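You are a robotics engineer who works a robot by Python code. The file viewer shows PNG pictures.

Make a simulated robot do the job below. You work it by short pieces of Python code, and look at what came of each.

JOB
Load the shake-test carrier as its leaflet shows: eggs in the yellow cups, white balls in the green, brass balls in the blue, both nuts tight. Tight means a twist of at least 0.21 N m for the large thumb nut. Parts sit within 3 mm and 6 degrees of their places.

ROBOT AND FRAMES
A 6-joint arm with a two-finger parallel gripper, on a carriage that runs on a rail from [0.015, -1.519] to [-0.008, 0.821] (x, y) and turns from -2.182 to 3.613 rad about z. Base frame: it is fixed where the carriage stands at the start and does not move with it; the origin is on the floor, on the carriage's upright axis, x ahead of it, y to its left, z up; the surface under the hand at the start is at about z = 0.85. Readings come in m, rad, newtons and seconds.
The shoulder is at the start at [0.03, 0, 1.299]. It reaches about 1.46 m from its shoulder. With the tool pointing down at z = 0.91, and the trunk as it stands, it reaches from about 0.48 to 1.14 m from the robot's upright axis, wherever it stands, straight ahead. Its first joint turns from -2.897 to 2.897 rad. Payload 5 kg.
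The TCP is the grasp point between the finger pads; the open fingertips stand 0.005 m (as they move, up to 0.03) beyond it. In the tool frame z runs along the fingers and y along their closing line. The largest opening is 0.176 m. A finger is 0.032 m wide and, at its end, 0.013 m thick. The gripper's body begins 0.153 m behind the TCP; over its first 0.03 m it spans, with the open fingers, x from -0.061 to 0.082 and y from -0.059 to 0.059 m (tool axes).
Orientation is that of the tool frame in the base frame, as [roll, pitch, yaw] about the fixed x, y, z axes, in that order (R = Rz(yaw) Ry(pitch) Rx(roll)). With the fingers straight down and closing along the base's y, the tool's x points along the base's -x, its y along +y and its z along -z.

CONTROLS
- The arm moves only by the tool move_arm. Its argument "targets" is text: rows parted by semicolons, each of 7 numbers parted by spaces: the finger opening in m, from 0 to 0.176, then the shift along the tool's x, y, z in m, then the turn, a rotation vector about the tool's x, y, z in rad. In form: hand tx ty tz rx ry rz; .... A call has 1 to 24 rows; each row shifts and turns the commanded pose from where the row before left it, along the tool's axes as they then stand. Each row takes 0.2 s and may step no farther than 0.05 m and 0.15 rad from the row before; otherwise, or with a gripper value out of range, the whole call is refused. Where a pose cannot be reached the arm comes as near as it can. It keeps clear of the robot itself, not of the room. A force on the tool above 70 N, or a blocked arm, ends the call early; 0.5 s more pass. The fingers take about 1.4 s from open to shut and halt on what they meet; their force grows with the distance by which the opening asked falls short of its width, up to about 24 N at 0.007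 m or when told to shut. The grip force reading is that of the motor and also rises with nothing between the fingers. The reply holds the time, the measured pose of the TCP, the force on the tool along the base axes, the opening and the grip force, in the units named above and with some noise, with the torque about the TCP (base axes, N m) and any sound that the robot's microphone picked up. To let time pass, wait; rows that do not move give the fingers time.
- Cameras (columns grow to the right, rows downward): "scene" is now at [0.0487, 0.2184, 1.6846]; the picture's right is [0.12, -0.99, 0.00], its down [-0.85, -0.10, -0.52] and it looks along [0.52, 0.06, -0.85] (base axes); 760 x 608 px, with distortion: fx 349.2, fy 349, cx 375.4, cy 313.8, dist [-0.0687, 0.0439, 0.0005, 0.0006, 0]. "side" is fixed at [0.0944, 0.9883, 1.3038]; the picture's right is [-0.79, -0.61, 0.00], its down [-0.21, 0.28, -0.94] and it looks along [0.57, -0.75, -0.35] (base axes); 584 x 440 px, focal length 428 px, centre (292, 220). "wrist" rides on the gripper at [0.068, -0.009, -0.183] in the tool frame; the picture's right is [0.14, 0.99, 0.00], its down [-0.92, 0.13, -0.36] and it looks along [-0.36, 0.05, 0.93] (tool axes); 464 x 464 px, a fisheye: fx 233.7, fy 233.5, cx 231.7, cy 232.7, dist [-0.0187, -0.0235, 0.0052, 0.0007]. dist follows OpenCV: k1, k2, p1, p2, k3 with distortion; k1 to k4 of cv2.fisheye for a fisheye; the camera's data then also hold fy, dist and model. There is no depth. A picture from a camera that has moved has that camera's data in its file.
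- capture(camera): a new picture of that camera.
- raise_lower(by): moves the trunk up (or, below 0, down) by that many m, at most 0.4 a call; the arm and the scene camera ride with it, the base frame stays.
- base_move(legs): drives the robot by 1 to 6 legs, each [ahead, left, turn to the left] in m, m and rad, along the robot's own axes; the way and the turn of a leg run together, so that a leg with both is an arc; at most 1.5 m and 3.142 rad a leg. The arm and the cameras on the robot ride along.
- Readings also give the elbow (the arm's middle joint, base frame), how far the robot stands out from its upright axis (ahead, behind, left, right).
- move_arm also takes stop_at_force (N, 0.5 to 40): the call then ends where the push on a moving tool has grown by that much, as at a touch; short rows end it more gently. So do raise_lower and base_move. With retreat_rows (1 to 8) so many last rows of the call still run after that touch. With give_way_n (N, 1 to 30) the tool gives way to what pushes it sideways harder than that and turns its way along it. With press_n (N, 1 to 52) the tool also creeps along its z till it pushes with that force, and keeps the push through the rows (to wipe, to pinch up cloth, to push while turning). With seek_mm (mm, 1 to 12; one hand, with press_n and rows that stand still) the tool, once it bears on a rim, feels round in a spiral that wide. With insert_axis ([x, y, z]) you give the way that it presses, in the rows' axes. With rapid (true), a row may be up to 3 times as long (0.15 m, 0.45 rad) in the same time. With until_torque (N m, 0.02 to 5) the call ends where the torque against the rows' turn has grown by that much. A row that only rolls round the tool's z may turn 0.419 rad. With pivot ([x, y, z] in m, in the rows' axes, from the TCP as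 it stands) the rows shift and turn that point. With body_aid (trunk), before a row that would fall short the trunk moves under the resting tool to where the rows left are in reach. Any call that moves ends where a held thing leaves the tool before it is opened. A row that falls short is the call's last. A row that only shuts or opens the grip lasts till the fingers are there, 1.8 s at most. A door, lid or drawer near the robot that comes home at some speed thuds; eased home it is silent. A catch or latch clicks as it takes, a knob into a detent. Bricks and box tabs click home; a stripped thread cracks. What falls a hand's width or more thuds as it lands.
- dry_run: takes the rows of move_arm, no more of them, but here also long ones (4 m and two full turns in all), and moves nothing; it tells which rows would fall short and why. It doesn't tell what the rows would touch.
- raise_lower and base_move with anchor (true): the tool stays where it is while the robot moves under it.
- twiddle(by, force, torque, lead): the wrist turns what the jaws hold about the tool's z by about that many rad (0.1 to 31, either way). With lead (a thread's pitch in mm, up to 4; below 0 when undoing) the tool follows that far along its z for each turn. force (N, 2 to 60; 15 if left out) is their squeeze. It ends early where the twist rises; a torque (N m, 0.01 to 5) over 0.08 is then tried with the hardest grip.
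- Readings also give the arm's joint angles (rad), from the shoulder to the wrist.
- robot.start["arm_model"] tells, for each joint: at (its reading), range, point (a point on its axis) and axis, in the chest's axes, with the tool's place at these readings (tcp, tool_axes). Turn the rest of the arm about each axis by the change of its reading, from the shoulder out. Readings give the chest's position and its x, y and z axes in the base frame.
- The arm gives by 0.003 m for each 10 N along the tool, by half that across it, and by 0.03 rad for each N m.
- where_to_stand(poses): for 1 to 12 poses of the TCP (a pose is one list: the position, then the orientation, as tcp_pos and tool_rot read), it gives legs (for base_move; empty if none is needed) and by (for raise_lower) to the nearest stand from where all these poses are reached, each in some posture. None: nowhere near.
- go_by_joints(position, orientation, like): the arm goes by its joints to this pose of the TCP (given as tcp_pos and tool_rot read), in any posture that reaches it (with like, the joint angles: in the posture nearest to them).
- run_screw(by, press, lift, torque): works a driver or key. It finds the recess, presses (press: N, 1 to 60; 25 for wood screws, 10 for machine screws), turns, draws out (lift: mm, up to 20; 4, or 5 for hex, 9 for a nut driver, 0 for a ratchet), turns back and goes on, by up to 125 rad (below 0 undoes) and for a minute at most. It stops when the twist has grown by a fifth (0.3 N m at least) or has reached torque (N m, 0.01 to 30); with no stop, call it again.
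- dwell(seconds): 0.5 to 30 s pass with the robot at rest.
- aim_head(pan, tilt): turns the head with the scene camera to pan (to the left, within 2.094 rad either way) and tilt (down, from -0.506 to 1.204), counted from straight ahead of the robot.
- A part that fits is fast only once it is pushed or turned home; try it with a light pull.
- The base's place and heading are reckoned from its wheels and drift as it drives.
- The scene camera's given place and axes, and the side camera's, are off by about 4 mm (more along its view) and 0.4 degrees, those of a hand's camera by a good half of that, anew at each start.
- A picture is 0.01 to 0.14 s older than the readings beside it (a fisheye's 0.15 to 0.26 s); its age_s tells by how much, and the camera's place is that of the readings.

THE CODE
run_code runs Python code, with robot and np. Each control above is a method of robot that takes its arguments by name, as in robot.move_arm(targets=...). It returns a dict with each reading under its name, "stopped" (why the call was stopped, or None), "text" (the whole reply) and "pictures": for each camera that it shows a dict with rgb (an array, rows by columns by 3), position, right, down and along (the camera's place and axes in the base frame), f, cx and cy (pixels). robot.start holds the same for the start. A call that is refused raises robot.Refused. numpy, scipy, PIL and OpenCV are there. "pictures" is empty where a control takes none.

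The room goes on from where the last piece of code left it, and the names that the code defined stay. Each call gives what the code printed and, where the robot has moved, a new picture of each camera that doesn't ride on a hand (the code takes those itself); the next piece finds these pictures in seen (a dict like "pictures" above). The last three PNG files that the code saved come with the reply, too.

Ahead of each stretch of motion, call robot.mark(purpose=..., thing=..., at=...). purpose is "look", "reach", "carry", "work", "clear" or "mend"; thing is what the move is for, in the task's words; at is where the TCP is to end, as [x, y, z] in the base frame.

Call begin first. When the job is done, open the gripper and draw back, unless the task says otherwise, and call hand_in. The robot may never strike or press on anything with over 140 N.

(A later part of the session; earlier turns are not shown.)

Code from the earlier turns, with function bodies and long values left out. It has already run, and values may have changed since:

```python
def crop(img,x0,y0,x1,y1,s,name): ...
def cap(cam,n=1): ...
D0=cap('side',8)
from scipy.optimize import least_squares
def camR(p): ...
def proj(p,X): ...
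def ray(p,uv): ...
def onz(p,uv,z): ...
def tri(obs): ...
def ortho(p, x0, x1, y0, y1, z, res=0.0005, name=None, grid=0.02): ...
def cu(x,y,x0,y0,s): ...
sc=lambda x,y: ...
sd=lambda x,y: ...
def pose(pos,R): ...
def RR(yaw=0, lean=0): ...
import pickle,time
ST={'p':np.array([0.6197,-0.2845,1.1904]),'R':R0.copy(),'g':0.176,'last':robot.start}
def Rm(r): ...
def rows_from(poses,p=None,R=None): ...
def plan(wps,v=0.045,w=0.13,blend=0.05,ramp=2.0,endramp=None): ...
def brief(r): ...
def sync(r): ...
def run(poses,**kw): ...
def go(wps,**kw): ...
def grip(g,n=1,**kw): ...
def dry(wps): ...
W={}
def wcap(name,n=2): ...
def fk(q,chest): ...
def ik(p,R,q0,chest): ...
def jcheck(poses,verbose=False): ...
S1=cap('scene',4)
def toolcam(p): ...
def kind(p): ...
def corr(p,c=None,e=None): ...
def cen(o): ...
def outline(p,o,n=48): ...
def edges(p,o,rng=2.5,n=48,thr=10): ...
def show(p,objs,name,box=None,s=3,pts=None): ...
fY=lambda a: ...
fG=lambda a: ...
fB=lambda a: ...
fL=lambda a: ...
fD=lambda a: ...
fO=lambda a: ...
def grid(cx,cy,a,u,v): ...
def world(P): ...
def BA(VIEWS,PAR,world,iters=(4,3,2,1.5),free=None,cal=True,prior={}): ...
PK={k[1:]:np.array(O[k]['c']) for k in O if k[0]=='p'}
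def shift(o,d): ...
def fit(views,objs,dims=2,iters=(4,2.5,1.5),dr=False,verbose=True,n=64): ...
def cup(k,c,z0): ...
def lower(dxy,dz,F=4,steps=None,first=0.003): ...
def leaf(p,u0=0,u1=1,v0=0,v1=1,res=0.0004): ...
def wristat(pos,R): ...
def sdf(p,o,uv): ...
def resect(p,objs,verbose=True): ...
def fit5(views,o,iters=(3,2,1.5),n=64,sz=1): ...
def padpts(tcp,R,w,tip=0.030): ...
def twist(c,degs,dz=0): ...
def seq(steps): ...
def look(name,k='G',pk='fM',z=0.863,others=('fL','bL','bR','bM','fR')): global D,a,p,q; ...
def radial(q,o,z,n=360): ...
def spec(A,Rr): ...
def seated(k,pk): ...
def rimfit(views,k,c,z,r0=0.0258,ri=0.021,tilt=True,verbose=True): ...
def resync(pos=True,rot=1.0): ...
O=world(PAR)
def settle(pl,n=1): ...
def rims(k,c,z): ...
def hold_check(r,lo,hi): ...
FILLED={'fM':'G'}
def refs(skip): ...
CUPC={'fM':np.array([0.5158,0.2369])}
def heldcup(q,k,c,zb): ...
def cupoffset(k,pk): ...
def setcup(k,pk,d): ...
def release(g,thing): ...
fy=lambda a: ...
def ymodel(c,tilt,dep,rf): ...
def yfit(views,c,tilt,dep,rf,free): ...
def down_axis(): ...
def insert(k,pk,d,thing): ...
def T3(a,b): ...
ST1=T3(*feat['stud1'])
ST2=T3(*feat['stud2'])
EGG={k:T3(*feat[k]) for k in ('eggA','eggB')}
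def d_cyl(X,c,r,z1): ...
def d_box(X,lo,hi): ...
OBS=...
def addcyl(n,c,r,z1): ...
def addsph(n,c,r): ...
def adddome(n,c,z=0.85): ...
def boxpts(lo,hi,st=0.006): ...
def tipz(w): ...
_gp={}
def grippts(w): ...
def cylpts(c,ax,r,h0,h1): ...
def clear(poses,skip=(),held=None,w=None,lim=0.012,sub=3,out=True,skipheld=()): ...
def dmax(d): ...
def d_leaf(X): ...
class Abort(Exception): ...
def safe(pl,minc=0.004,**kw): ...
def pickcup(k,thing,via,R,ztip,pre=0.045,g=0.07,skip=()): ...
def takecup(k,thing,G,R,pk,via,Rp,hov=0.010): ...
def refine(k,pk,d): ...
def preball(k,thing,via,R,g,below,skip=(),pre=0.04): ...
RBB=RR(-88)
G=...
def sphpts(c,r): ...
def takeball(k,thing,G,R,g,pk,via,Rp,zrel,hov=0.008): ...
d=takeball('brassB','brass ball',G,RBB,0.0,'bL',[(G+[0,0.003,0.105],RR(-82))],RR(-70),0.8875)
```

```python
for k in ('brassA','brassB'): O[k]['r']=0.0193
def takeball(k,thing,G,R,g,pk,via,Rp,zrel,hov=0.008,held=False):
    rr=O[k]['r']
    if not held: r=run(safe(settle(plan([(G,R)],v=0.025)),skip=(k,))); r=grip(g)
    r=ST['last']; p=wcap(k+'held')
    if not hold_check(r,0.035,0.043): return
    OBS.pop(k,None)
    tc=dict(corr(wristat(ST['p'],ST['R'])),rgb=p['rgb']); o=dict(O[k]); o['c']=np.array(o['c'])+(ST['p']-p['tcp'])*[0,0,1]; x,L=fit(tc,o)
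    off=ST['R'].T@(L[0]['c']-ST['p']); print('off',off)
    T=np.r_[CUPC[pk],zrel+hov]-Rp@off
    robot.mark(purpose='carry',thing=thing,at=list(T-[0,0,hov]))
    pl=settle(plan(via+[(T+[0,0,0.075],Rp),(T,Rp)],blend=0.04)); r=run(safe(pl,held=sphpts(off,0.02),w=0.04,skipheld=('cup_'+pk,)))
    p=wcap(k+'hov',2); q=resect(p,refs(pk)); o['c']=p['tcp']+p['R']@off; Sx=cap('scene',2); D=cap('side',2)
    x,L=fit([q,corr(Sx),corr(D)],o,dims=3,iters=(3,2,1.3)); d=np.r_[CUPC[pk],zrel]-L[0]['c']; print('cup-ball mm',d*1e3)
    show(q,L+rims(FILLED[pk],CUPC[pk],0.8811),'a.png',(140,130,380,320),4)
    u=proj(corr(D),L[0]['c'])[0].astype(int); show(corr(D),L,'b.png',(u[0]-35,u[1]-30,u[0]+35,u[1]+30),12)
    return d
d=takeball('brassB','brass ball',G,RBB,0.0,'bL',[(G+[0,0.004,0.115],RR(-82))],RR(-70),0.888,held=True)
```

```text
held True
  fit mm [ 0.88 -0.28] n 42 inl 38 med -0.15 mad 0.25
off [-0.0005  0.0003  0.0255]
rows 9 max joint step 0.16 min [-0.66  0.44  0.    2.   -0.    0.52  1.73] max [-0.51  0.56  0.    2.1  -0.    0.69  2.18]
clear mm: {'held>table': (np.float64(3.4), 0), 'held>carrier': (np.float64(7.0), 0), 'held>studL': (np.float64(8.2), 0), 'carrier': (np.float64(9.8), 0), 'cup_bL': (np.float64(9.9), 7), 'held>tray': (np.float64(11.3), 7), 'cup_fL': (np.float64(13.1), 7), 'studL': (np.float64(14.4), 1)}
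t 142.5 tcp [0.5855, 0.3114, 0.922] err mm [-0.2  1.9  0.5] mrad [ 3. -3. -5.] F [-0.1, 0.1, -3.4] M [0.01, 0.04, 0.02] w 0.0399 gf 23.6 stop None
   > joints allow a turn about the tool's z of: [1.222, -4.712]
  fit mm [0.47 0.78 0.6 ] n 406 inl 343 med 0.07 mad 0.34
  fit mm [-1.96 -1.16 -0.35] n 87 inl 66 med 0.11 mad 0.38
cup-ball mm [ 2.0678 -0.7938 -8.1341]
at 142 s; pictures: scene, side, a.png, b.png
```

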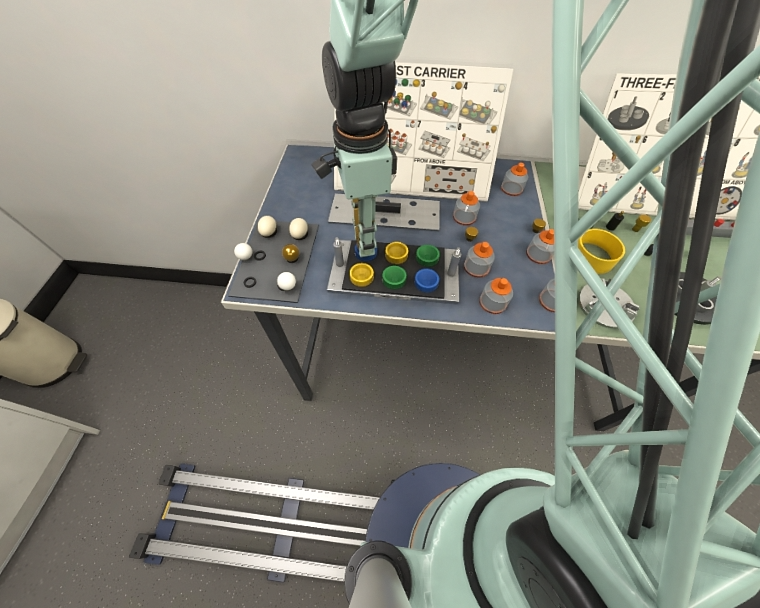

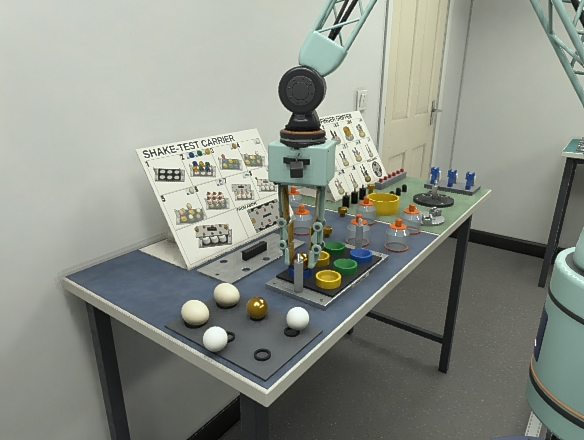

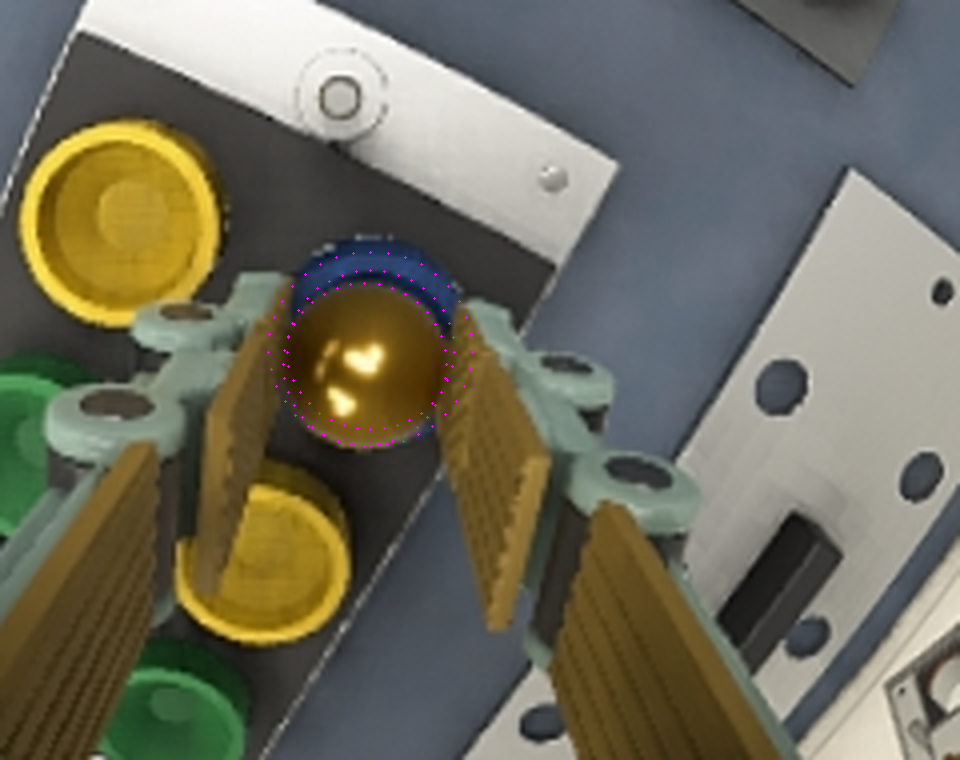

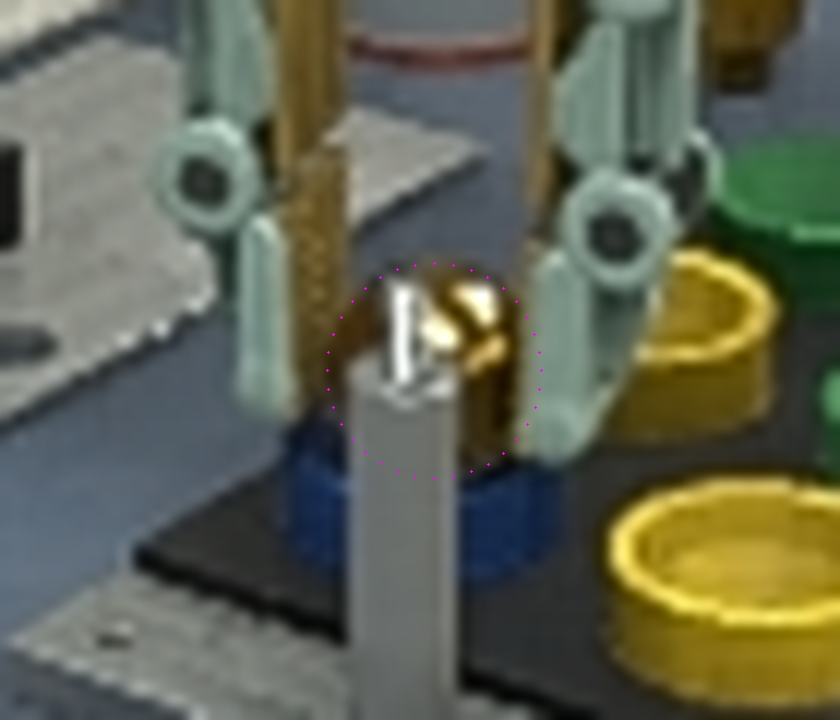

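```python
def setball(k,thing,pk,d,extra=0.0015,gopen=0.052):
    R=ST['R'].copy(); z0=ST['last']['tcp_pos'][2]
    r=lower(d[:2]*0.8,-d[2]+extra,F=2.5,first=0.002); ST['R']=R; print('went',z0-r['tcp_pos'][2],'of',-d[2])
    release(gopen,thing); addsph('ball_'+pk,np.r_[CUPC[pk],0.8855],0.02)
setball('brassB','brass ball','bL',d)
RBA=RR(-30)
G=preball('brassA','brass ball',[(ST['p']+[0,0,0.075],RR(-66)),([0.575,0.42,1.0],RR(-42),0.058)],RBA,0.058,0.006,skip=('cup_bL','ball_bL')); print(G)
Sx=cap('scene',2); D=cap('side',2); o=dict(O['brassA']); o['c']=np.r_[CUPC['bL'],0.8855]; x,L=fit([corr(Sx),corr(D)],o,dims=3,iters=(2,1.2)); print(L[0]['c'])
crop(Sx['rgb'],310,220,480,310,7,'b.png')
```

```text
t 144.2 tcp [0.5878, 0.3106, 0.9151] err mm [0.5 1.7 3.2] mrad [ 3. -3. -5.] F [-0.2, 1.1, -1.5] M [0.02, 0.02, -0.01] w 0.0399 gf 23.5 stop stopped in row 6: the force on the tool changed by as much as was asked; the commanded pose now lies on the row's line, as far along as the tool got
   > joints allow a turn about the tool's z of: [1.222, -4.712]
   > stopped in row 6: the force on the tool changed by as much as was asked; the commanded pose now lies on the row's line, as far along as the tool got
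went 0.006900000000000017 of 0.008134129006366897
t 144.7 tcp [0.5868, 0.3103, 0.9146] err mm [-1.  -0.3 -0.5] mrad [ 2. -5.  2.] F [-0.1, -0.3, 0.3] M [0.02, 0.01, 0.02] w 0.0515 gf 0.0 stop None
   > mean force: [0.05, 0.07, -0.81]
   > joints allow a turn about the tool's z of: [1.222, -4.712]
rows 11 max joint step 0.08 min [-0.74  0.45  0.    1.9  -0.    0.54  1.26] max [-0.51  0.58  0.    2.09 -0.    0.72  1.71]
clear mm: {'cup_fL': (np.float64(9.8), 0)}
t 147.3 tcp [0.5574, 0.484, 0.938] err mm [-1.7  1.6 -1.3] mrad [ 2. -2. -4.] F [-0.2, 0.0, -0.2] M [0.0, -0.01, 0.0] w 0.0573 gf 0.1 stop None
   > joints allow a turn about the tool's z of: [1.745, -4.189]
  fit mm [-0.95  0.68] n 64 inl 61 med -0.23 mad 0.34
  fit mm [ 0.49 -0.75] n 107 inl 79 med -0.20 mad 0.32
  fit mm [-0.68  1.3 ] n 64 inl 60 med -0.23 mad 0.35
[0.559  0.4827 0.8993]
  fit mm [ 1.1  -0.13  1.76] n 102 inl 96 med -0.07 mad 0.24
[0.5872 0.3091 0.8873]
at 147 s; pictures: scene, side, a.png, b.png
```

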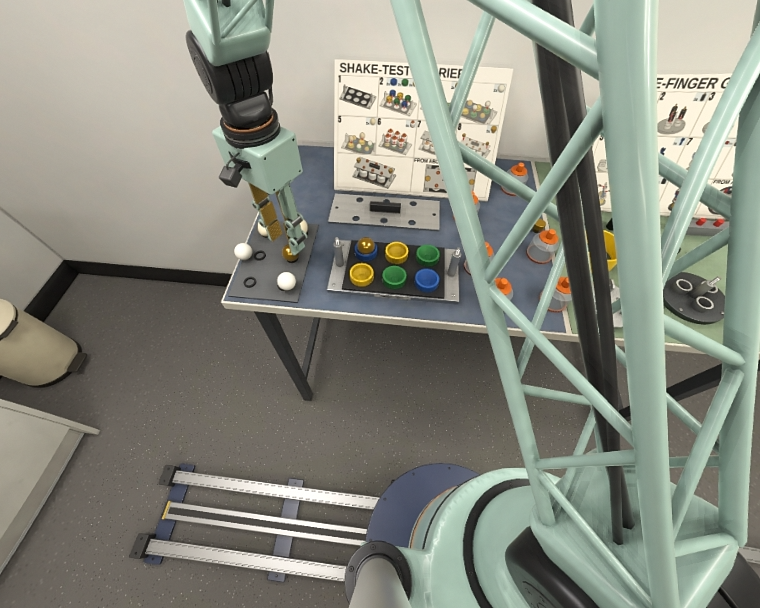

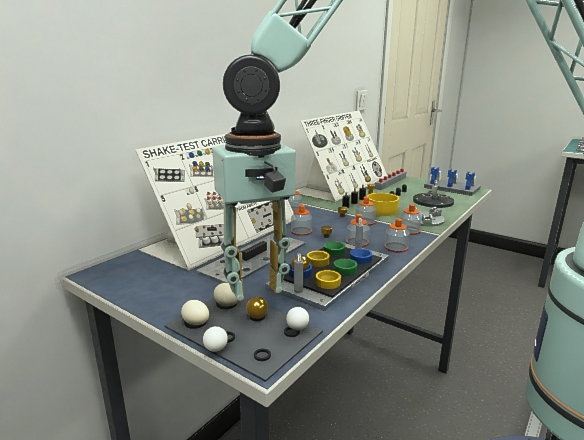

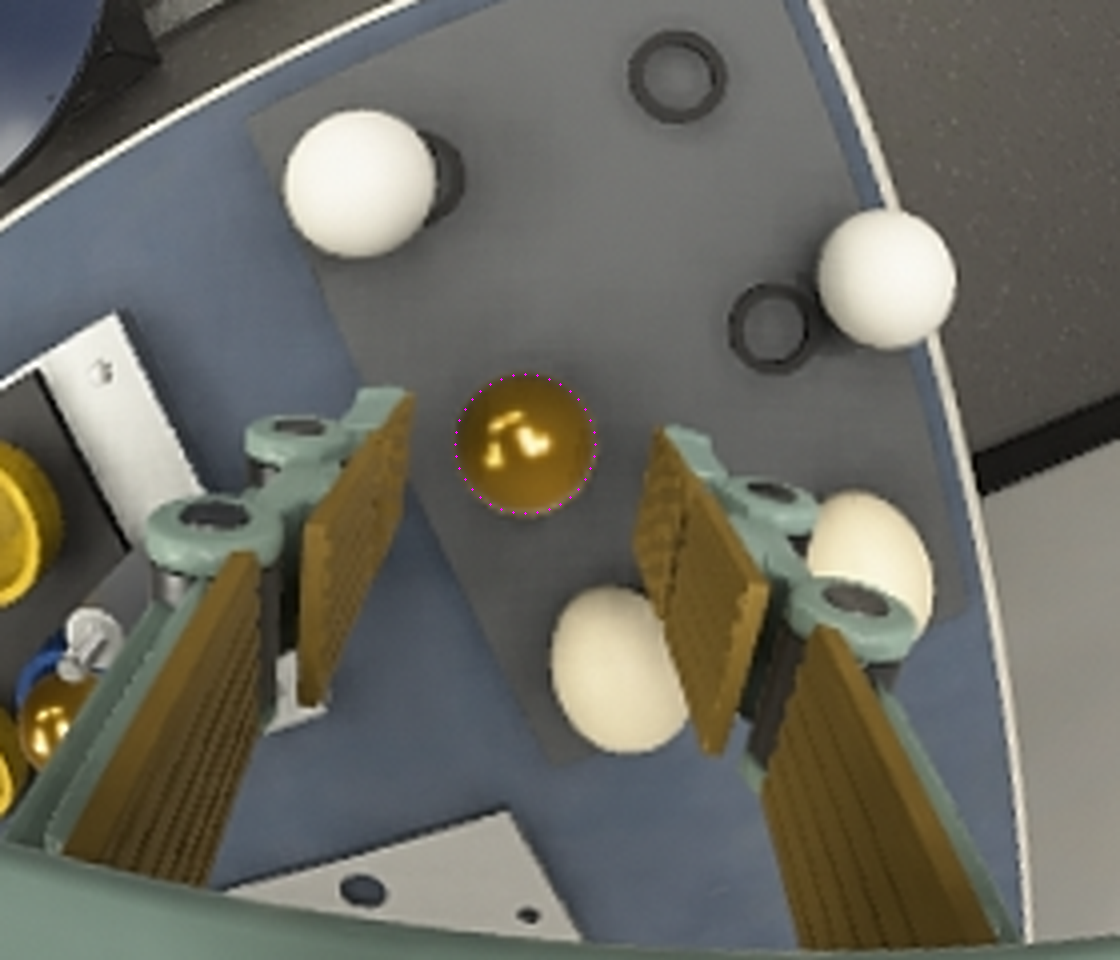

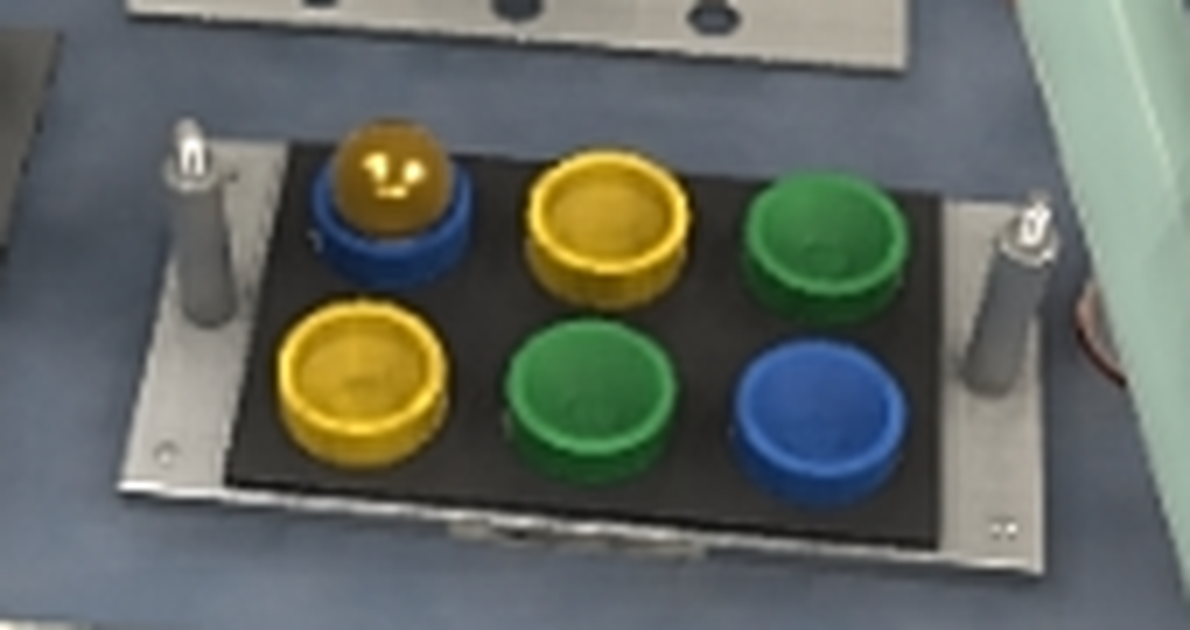

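```python
d=takeball('brassA','brass ball',G,RBA,0.0,'fR',[(G+[0,0,0.108],RR(-32)),([0.535,0.30,1.01],RR(-40))],RR(-45),0.888)
if d is not None and np.hypot(*d[:2])<0.005:
    setball('brassA','brass ball','fR',d)
    RWB=RR(-20)
    G=preball('whiteB','white ball',[(ST['p']+[0,0,0.075],RR(-43)),([0.485,0.36,0.995],RR(-28),0.06)],RWB,0.06,0.0055,skip=('cup_fR','ball_fR')); print(G)
```

```text
rows 5 max joint step 0.02 min [-0.74  0.59  0.    1.91 -0.    0.59  1.26] max [-0.74  0.63  0.    1.93 -0.    0.64  1.27]
clear mm: {'mat': (np.float64(14.3), 3)}
t 148.8 tcp [0.5584, 0.4807, 0.8984] err mm [-0.6 -2.  -0.9] mrad [-1.  3.  4.] F [0.0, 0.5, -0.5] M [0.0, 0.01, 0.0] w 0.0573 gf 0.1 stop None
   > joints allow a turn about the tool's z of: [1.745, -4.189]
t 149.9 tcp [0.5586, 0.4811, 0.8986] err mm [-0.4 -1.6 -0.7] mrad [ 3. -0.  5.] F [0.3, 0.5, 0.7] M [-0.01, 0.01, 0.01] w 0.0396 gf 23.3 stop None
   > mean force: [0.33, 0.47, 0.14]
   > joints allow a turn about the tool's z of: [1.745, -4.189]
held True
  fit mm [-0.03  0.18] n 48 inl 45 med -0.14 mad 0.28
off [-0.0001 -0.0001  0.0238]
rows 14 max joint step 0.08 min [-0.74  0.31  0.    1.88 -0.    0.36  1.11] max [-0.33  0.61  0.    2.36 -0.    0.74  1.29]
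clear mm: {'held>mat': (np.float64(7.6), 0), 'cup_fR': (np.float64(8.2), 12), 'held>tray': (np.float64(11.3), 12), 'held>table': (np.float64(11.6), 0)}
t 151.8 tcp [0.5427, 0.3538, 1.0102] err mm [ 27.1 187.9  90.4] mrad [ -7.   2. 136.] F [0.1, -0.4, -3.4] M [-0.02, 0.04, 0.0] w 0.0396 gf 23.0 stop None
   > out of reach, approached as far as the arm can: row 6 (row 6: the arm would meet the robot's body; short by 0.006 m and 0.0 rad)
   > joints allow a turn about the tool's z of: [1.745, -4.189]
  fit mm [-0.29 -0.82  5.26] n 260 inl 213 med 0.05 mad 0.27
  fit mm [-0.55 -0.41 -0.7 ] n 107 inl 55 med -0.47 mad 0.73
cup-ball mm [ -26.5313 -187.3505  -97.6791]
at 152 s; pictures: scene, side, a.png, b.png
```

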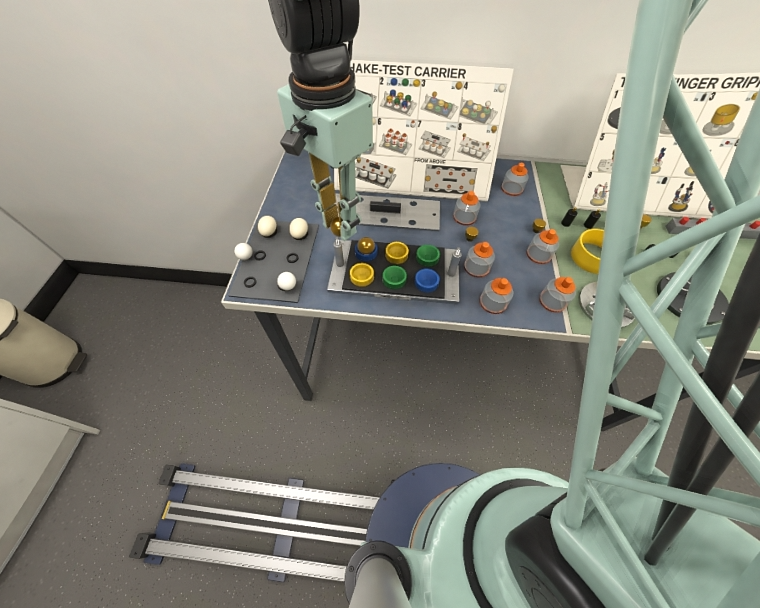

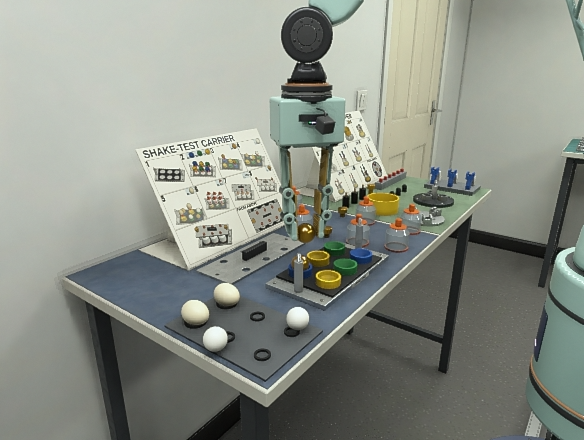

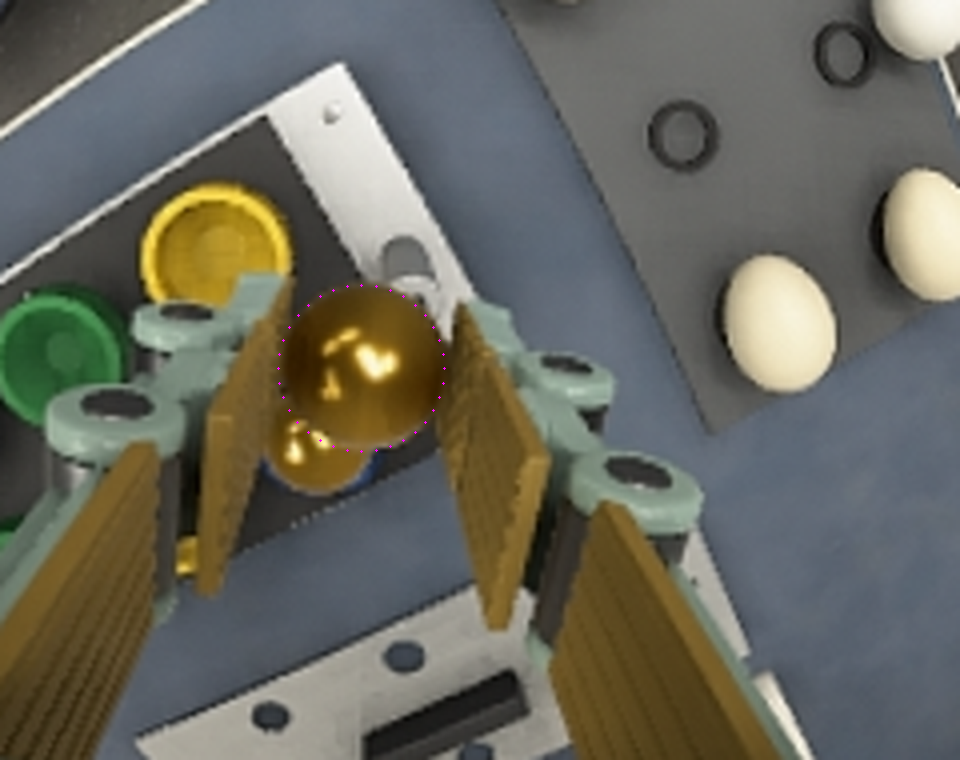

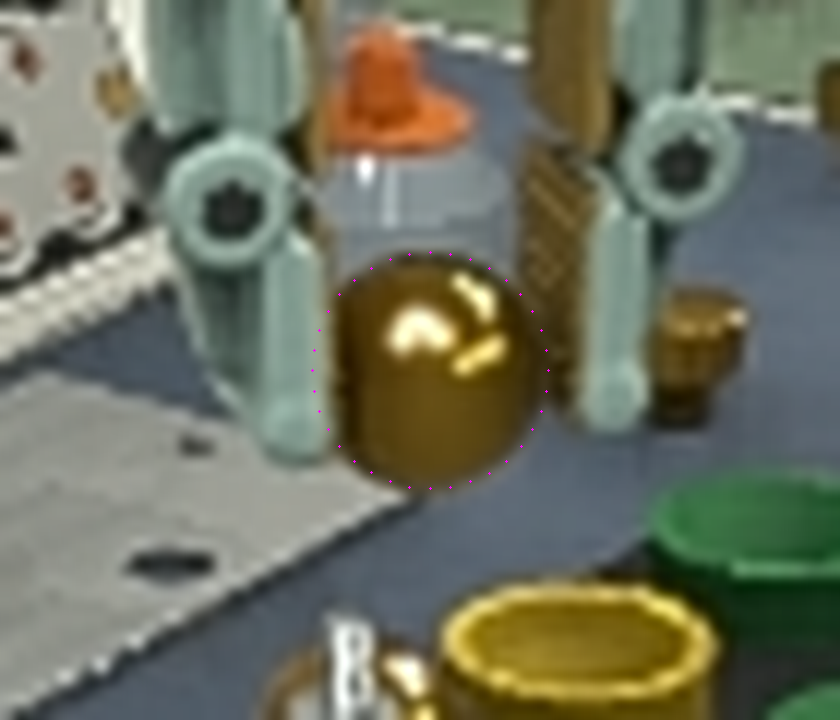

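```python
sync(ST['last'])
_run=run
def run(poses,**kw):
    for i in range(0,len(poses),24):
        r=_run(poses[i:i+24],**kw)
        if 'out of reach' in r['text']: sync(r); raise Abort('short')
        if r['stopped']: break
    return r
def dryok(pl,verbose=True):
    sub=pl if len(pl)<=24 else [pl[int(round(i))] for i in np.linspace(0,len(pl)-1,24)]
    t=robot.dry_run(targets=rows_from(sub))['text']
    if verbose and 'every row' not in t: print(t)
    return 'every row' in t
_safe=safe
def safe(pl,**kw):
    _safe(pl,**kw)
    if not dryok(pl): raise Abort('reach')
    return pl
off=np.array([-0.0001,-0.0001,0.0238]); Rp=RR(-45); T=np.r_[CUPC['fR'],0.896]-Rp@off
for via in ([([0.545,0.30,1.0],RR(-40))],[([0.56,0.29,1.0],RR(-40))],[([0.57,0.29,0.99],RR(-40))]):
    pl=settle(plan(via+[(T+[0,0,0.065],Rp),(T,Rp)],blend=0.04)); print(via[0][0],dryok(pl)); 
print(ST['last']['joint angles'])
for pos in ([0.476,0.47,0.96],[0.476,0.47,0.99],[0.485,0.36,0.96],[0.485,0.36,0.995],[0.46,0.38,0.95],[0.515,0.31,0.97],[0.515,0.31,1.0],[0.515,0.31,1.03],[0.515,0.237,1.03],[0.587,0.31,1.03],[0.55,0.365,1.0],[0.55,0.365,1.02]):
    t=robot.dry_run(targets=rows_from([(np.array([0.6,0.35,0.97]),RR(-30),0.0),(np.array(pos),RR(-30),0.0)]))['text']; print(pos,t[:150])
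```

```text
[0.545, 0.3, 1.0] True
[0.56, 0.29, 1.0] True
[0.57, 0.29, 0.99] True
[-0.606, 0.4, 0.0, 2.061, -0.007, 0.688, 1.262]
[0.476, 0.47, 0.96] every row is in reach
[0.476, 0.47, 0.99] would fall short: row 2 (row 2: the arm would meet the robot's body; short by 0.014 m and 0.0 rad; the last pose is in reach with the trunk moved by 0
[0.485, 0.36, 0.96] every row is in reach
[0.485, 0.36, 0.995] would fall short: row 2 (row 2: the arm would meet the robot's body; short by 0.035 m and 0.0 rad; the last pose is in reach with the trunk moved by 0
[0.46, 0.38, 0.95] would fall short: row 2 (row 2: the arm would meet the robot's body; short by 0.007 m and 0.0 rad; the last pose is in reach with the trunk moved by 0
[0.515, 0.31, 0.97] every row is in reach
[0.515, 0.31, 1.0] would fall short: row 2 (row 2: the arm would meet the robot's body; short by 0.018 m and 0.0 rad; the last pose is in reach with the trunk moved by 0
[0.515, 0.31, 1.03] would fall short: row 2 (row 2: the arm would meet the robot's body; short by 0.04 m and 0.0 rad; the last pose is in reach with the trunk moved by 0.
[0.515, 0.237, 1.03] would fall short: row 2 (row 2: the arm would meet the robot's body; short by 0.052 m and 0.0 rad; the last pose is in reach with the trunk moved by 0
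[0.587, 0.31, 1.03] every row is in reach
[0.55, 0.365, 1.0] every row is in reach
[0.55, 0.365, 1.02] every row is in reach
at 152 s; pictures: scene, side
```

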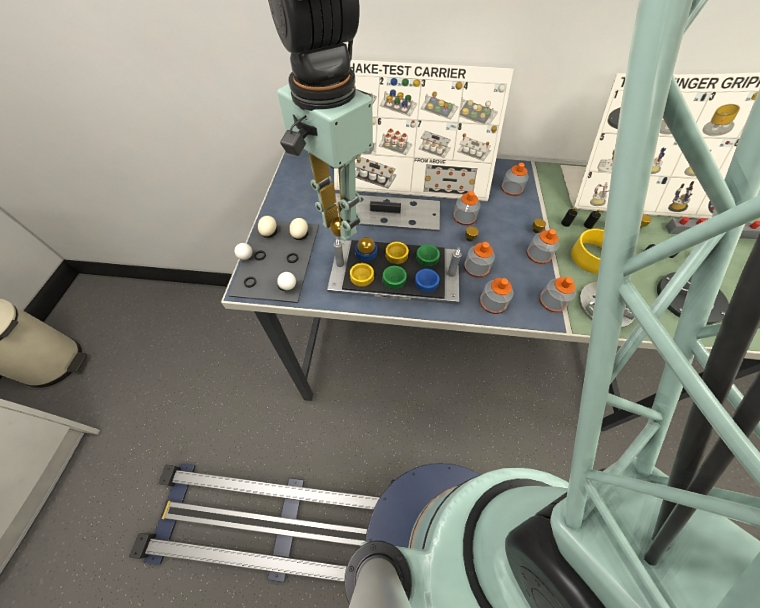

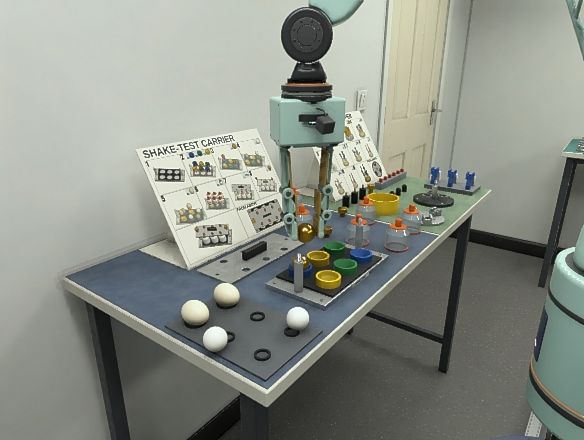

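```python
def hovball(k,pk,off,zrel):
    o=dict(O[k]); p=wcap(k+'hov',2); q=resect(p,refs(pk)); o['c']=p['tcp']+p['R']@off; Sx=cap('scene',2); D=cap('side',2)
    x,L=fit([q,corr(Sx),corr(D)],o,dims=3,iters=(3,2,1.3)); d=np.r_[CUPC[pk],zrel]-L[0]['c']; print('cup-ball mm',d*1e3)
    show(q,L+rims(FILLED[pk],CUPC[pk],0.8811),'a.png',(140,130,380,320),4); return d
robot.mark(purpose='carry',thing='brass ball',at=list(T-[0,0,0.008]))
pl=settle(plan([([0.555,0.29,0.995],RR(-40)),(T+[0,0,0.06],Rp),(T,Rp)],blend=0.04)); r=run(safe(pl,held=sphpts(off,0.02),w=0.04,skipheld=('cup_fR',)))
d=hovball('brassA','fR',off,0.888)
if np.hypot(*d[:2])<0.005: setball('brassA','brass ball','fR',d)
```

```text
rows 9 max joint step 0.07 min [-0.58  0.33  0.    2.08 -0.01  0.36  1.11] max [-0.33  0.42  0.    2.36 -0.    0.67  1.25]
clear mm: {'cup_fR': (np.float64(8.2), 7), 'held>tray': (np.float64(11.3), 7)}
t 153.9 tcp [0.5147, 0.1678, 0.9196] err mm [-0.9  1.9 -0.2] mrad [10. -2. -2.] F [-0.2, 0.5, -2.1] M [0.01, -0.01, -0.01] w 0.0396 gf 23.6 stop None
   > joints allow a turn about the tool's z of: [1.92, -4.014]
  fit mm [-1.33 -1.49  1.42] n 466 inl 426 med -0.00 mad 0.27
  fit mm [-0.32  0.18 -3.06] n 124 inl 99 med -0.08 mad 0.32
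cup-ball mm [ 1.2131 -2.3186 -4.7381]
t 155.4 tcp [0.5163, 0.1662, 0.9158] err mm [-0.3  2.2  2.2] mrad [ 8.  0. -2.] F [-0.5, -0.9, -2.5] M [0.03, 0.01, 0.0] w 0.0396 gf 23.4 stop stopped in row 5: the force on the tool changed by as much as was asked; the commanded pose now lies on the row's line, as far along as the tool got
   > joints allow a turn about the tool's z of: [1.92, -4.014]
   > stopped in row 5: the force on the tool changed by as much as was asked; the commanded pose now lies on the row's line, as far along as the tool got
went 0.0038000000000000256 of 0.004738080477174833
t 156.2 tcp [0.5163, 0.1662, 0.9158] err mm [0. 0. 0.] mrad [ 8.  0. -2.] F [-0.8, 0.5, 0.2] M [0.02, 0.03, 0.0] w 0.0519 gf 0.1 stop None
   > mean force: [-0.39, -0.19, -0.78]
   > joints allow a turn about the tool's z of: [1.92, -4.014]
at 156 s; pictures: scene, side, a.png
```

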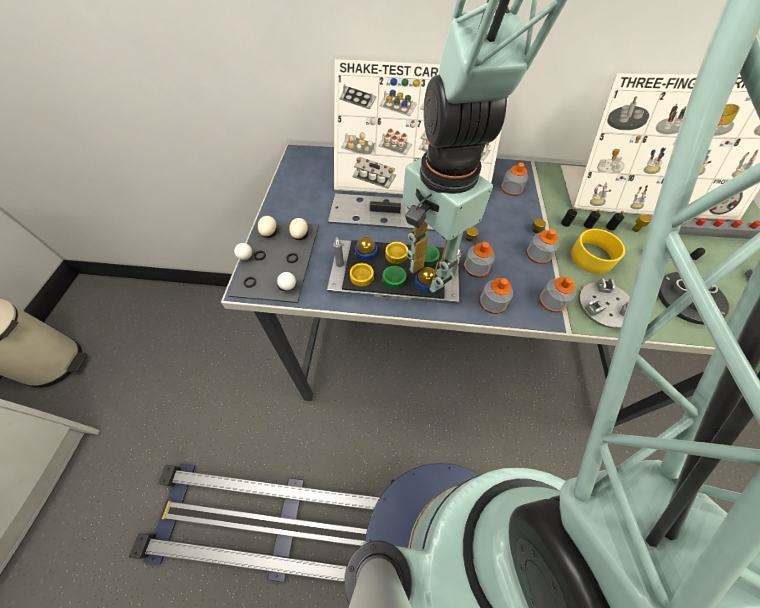

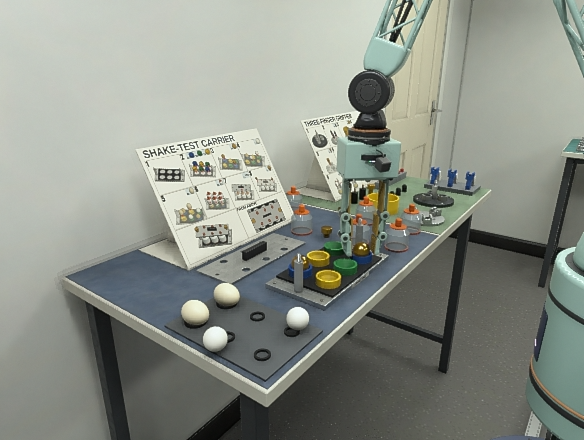

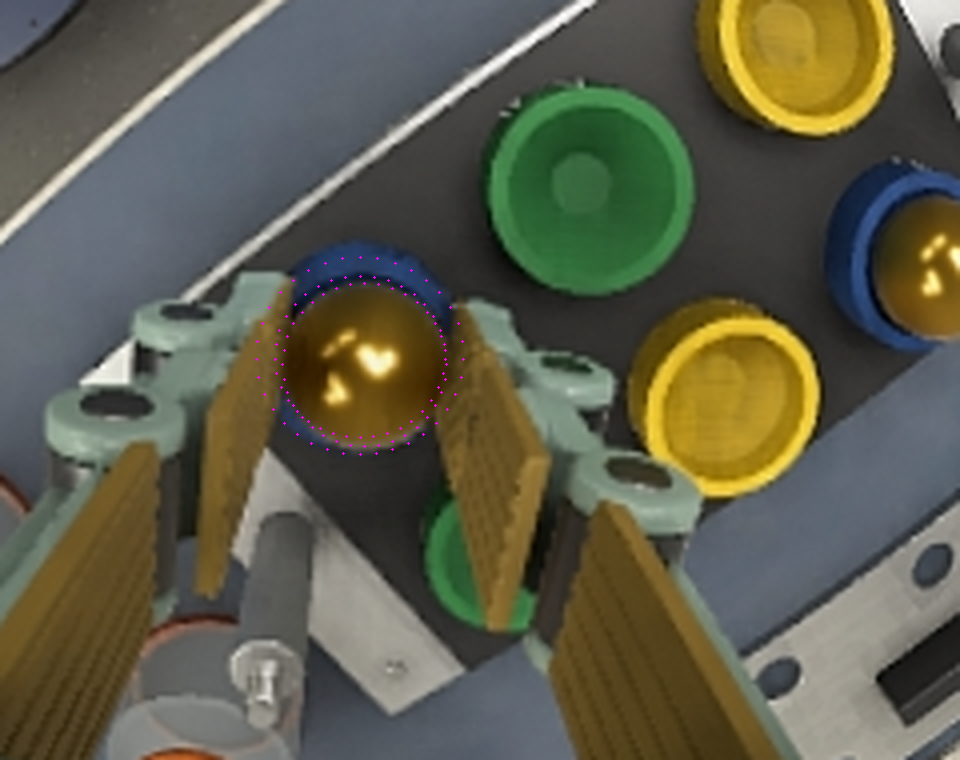

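```python
_gp.clear()
def tipz(w): return 0.033-0.085*(1-np.sqrt(1-((w-0.056)/2/0.085)**2))
def eggprof(a,b,e,n=48):
    t=np.linspace(0.02,np.pi-0.02,n); u=np.cos(t); return a*u, b*np.sin(t)*(1-e*u)   # u>0 is the narrow end
_sdf=sdf
def sdf(p,o,uv):
    if o['t']!='egg': return _sdf(p,o,uv)
    # support-function distance: a convex body against the ray
    d=ray(p,uv); v=p['position']-np.array(o['c']); ax=np.array(o['ax']); n0=v-d*(d@v)[:,None]; n0/=np.linalg.norm(n0,axis=1,keepdims=True)+1e-12; m=np.cross(d,n0)
    h,r=eggprof(o['a'],o['r'],o['e']); ang=np.linspace(-0.45,0.45,19); N=n0[:,None]*np.cos(ang)[None,:,None]+m[:,None]*np.sin(ang)[None,:,None]
    ca=N@ax; sa=np.sqrt(np.maximum(1-ca*ca,0)); g=np.linspace(-1,1,401); H=(g[:,None]*h+np.sqrt(1-g*g)[:,None]*r).max(1)
    return (N@v-np.interp(ca,g,H)).max(1)
_cen=cen
def cen(o): return np.array(o['c']) if o['t']=='egg' else _cen(o)
fE=lambda a:a.mean(-1)
def eggfit(views,o,shape=False,iters=(3,2,1.3),n=56,prior=0,verbose=True):
    ax0=np.array(o['ax']); u=np.cross(ax0,[0.1,1,0.1]); u/=np.linalg.norm(u); w=np.cross(ax0,u)
    def mk(x):
        a=dict(o); a['c']=np.array(o['c'])+x[:3]; v=ax0+20*(x[3]*u+x[4]*w); a['ax']=v/np.linalg.norm(v)
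        if shape: a['a']+=x[5]; a['r']+=x[6]; a['e']+=x[7]*30
        return a
    x=np.zeros(8 if shape else 5)
    for rng in iters:
        a=mk(x); E=[(q,*edges(q,a,rng,n,thr=14)) for q in views]
        s=least_squares(lambda x:np.r_[np.concatenate([sdf(q,mk(x),pts)/gn for q,pts,gn in E if len(pts)]),x*(5+prior)],x,loss='cauchy',f_scale=0.3,x_scale=0.001,diff_step=None,max_nfev=25); x=s.x
    a=mk(x)
    if verbose: print('  egg c',a['c'],'ax',a['ax'],'a %.4f r %.4f e %.3f'%(a['a'],a['r'],a['e']),'n',len(s.fun),int((abs(s.fun)<0.5).sum()))
    return a
def res2(k):
    p=W[k]; q=corr(p); objs=[O[b] for b in ('whiteA','whiteB')]; x,_=fit(q,objs,dims=2,verbose=False); q['position']=q['position']-np.r_[x,0]; return q
t0=time.time()
EG={}
for k,vs in (('eggA',['over','G1pre','leaf5','Y1pre','brassAhov']),('eggB',['over','G1pre','leaf5','brassBpre'])):
    vs=[corr(W[v]) for v in vs if v!='brassAhov']+[corr(D0),corr(S1)]
    EG[k]=eggfit(vs,dict(t='egg',c=EGG[k],ax=[-1,0,0],a=0.0275,r=0.0215,e=0.1,f=fE),shape=True)
print(time.time()-t0)
show(corr(W['G1pre']),EG.values(),'a.png',(120,60,260,185),8); show(corr(D0),EG.values(),'b.png',(170,275,250,335),14);
```

```text
egg c [0.6365 0.5627 0.8746] ax [-0.9992 -0.0254  0.0319] a 0.0282 r 0.0215 e 0.093 n 329 239
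  egg c [0.6366 0.4832 0.8747] ax [-0.9998 -0.0169 -0.0144] a 0.0278 r 0.0214 e 0.078 n 344 266
9.05175256729126
at 156 s; pictures: a.png, b.png
```

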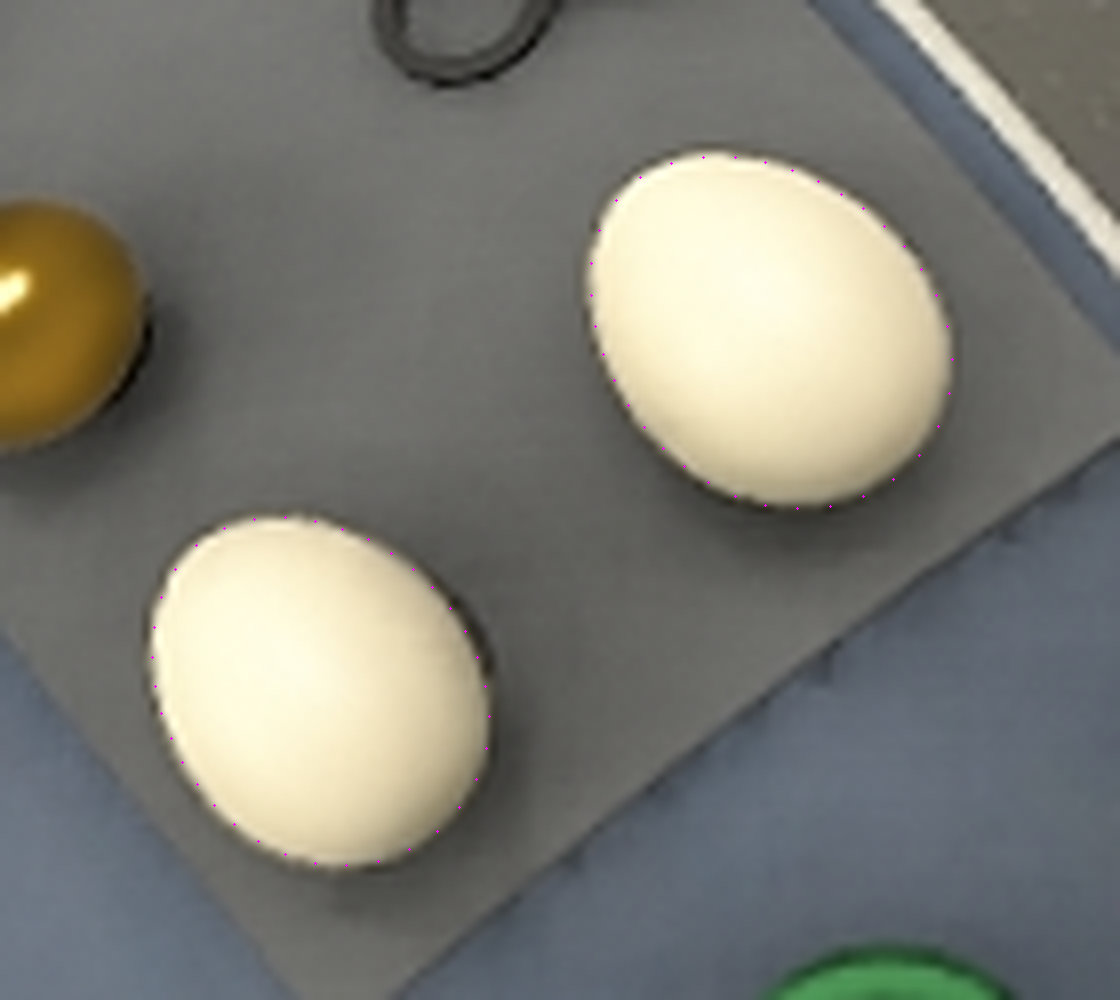

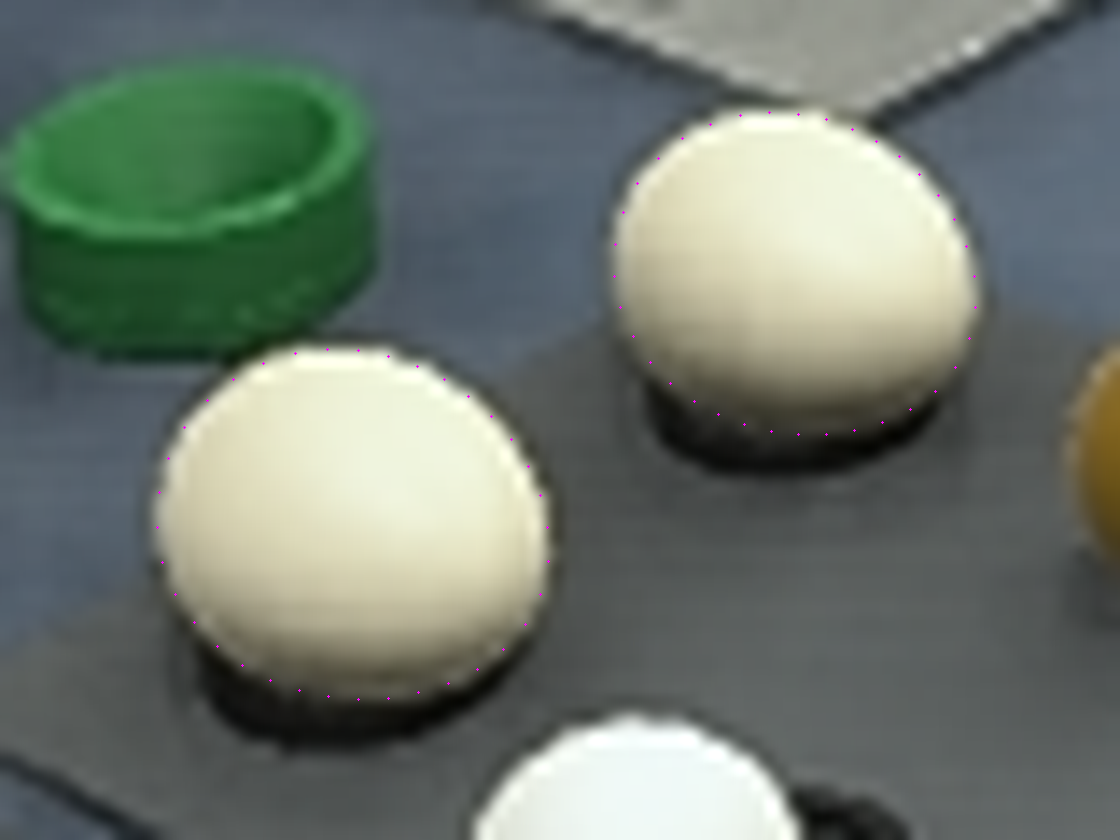

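```python
def sim(wps,dz,start,q0,dryrun=True,verbose=False):
    sv=dict(ST); ST['p'],ST['R']=np.array(start[0],float),start[1]; pl=plan(wps); ST.update(sv)
    ch=np.array([0,0,1.1+dz]); q=ik(np.array(start[0],float),start[1],q0,ch)[0]; Q=[q]
    for p,R,g in pl: q=ik(p,R,q,ch)[0]; Q.append(q)
    Q=np.array(Q); print('  rows',len(pl),'step %.2f'%np.abs(np.diff(Q,axis=0)).max(),'min',Q.min(0).round(2),'max',Q.max(0).round(2))
    if verbose: print(Q.round(2))
    if dryrun:
        full=[(np.array(start[0],float),start[1],0.05)]+pl; sub=[full[int(round(i))] for i in np.linspace(0,len(full)-1,23)]
        print('   ',robot.dry_run(targets=rows_from([(np.array([0.58,0.2,0.96]),RR(-30),0.05)]+[(p-[0,0,dz],R,g) for p,R,g in sub]))['text'][:260])
    return Q
def eggpose(c,R,d=0.027): return np.array(c)-R[:,2]*d
qs=np.array([-0.3,0.5,0,2.2,0,0.4,0.3])
for dz in (0.0,0.06,0.12):
  for th in (45,55):
    print('dz',dz,'th',th)
    R1=RR(0,th); R2=RR(0,th-90); G=eggpose([0.639,0.483,0.8747],R1); T=eggpose([*PK['fL'],0.89],R2)
    sim([([0.60,0.40,0.99],RR(0,20)),(G-R1[:,2]*0.05,R1),(G,R1),(G+[0,0,0.07],R1),([0.62,0.40,1.0],RR(0,0)),(T+[0,0,0.05],R2),(T,R2)],dz,([0.588,0.166,0.98],RR(20)),qs)
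```

```text
dz 0.0 th 45
  rows 26 step 0.57 min [-0.96  0.38  0.    1.72 -1.93  0.36 -0.06] max [-0.29  0.82  0.    2.26  0.28  1.4   2.81]
    every row is in reach
dz 0.0 th 55
  rows 28 step 0.54 min [-1.04  0.38  0.    1.82 -2.05  0.35 -0.06] max [-0.29  0.73  0.    2.32  0.26  1.22  3.  ]
    every row is in reach
dz 0.06 th 45
  rows 26 step 0.64 min [-0.96  0.47  0.    1.73 -2.05  0.27 -0.06] max [-0.29  0.89  0.    2.27  0.29  1.32  2.96]
    every row is in reach
dz 0.06 th 55
  rows 28 step 0.63 min [-1.04  0.47  0.    1.83 -2.12  0.27 -0.06] max [-0.29  0.83  0.    2.32  0.27  1.13  3.12]
    would fall short: row 11 (row 11: joint 6 at its end (1 is at the shoulder); short by 0.018 m and 0.122 rad; another posture of the arm reaches the last pose; with body_aid the robot looks for a place from which the rows are in reach)
dz 0.12 th 45
  rows 26 step 0.63 min [-0.96  0.56  0.    1.72 -2.14  0.17 -0.06] max [-0.29  0.97  0.    2.27  0.3   1.25  3.08]
    every row is in reach
dz 0.12 th 55
  rows 28 step 0.65 min [-1.04  0.56  0.    1.84 -2.17  0.17 -0.06] max [-0.29  0.94  0.    2.31  0.28  1.05  3.21]
    would fall short: row 10, 11, 12, 13 (row 10: joint 6 at its end (1 is at the shoulder); short by 0.022 m and 0.122 rad; another posture of the arm reaches the last pose; with body_aid the robot looks for a place from which the rows are in reach)
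at 156 s; pictures: scene, side
```

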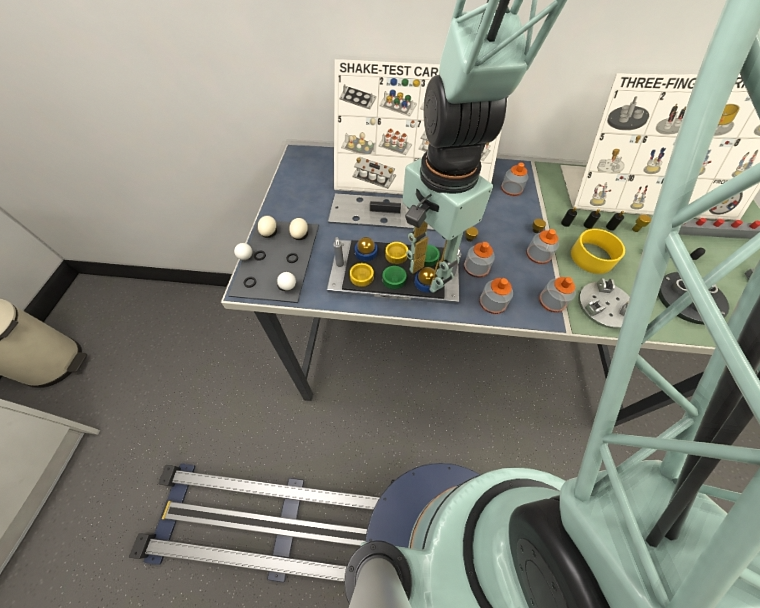

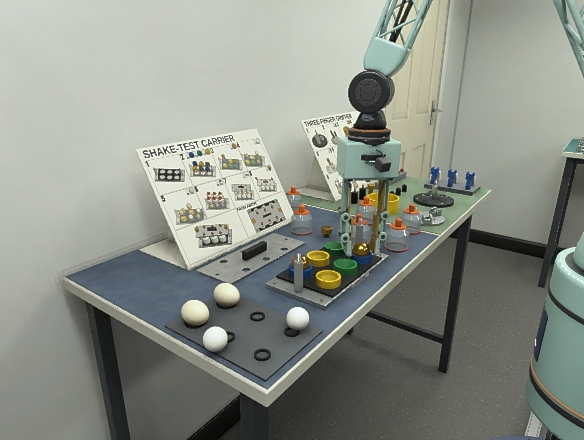

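```python
for k in ('bL','fR'): addsph('ball_'+k,np.r_[CUPC[k],0.887],0.02)
resync(rot=0.7)
RWB=RR(-10)
G=preball('whiteB','white ball',[(ST['p']+[0,0,0.05],RR(-43)),([0.505,0.27,0.962],RR(-25),0.06),([0.487,0.38,0.962],RR(-12))],RWB,0.06,0.005,skip=('cup_fR','ball_fR'),pre=0.036); print(G)
```

```text
rows 12 max joint step 0.07 min [-0.81  0.36  0.    2.06 -0.    0.39  0.9 ] max [-0.33  0.51  0.    2.35  0.01  0.62  1.09]
clear mm: {'cup_fM': (np.float64(12.7), 0), 'cup_bR': (np.float64(13.2), 0), 'studL': (np.float64(14.7), 5)}
t 159.1 tcp [0.4743, 0.4699, 0.9384] err mm [-1.1  0.4 -2.6] mrad [-0. -3. -3.] F [-1.3, -1.0, 0.0] M [0.04, -0.07, 0.01] w 0.0594 gf 0.2 stop None
   > joints allow a turn about the tool's z of: [1.92, -4.014]
  fit mm [-1.01 -0.59] n 64 inl 64 med -0.18 mad 0.29
  fit mm [-0.09 -0.18] n 110 inl 106 med -0.02 mad 0.16
  fit mm [-1.16  0.61] n 64 inl 63 med -0.09 mad 0.21
[0.4748 0.4697 0.905 ]
at 159 s; pictures: scene, side, a.png
```

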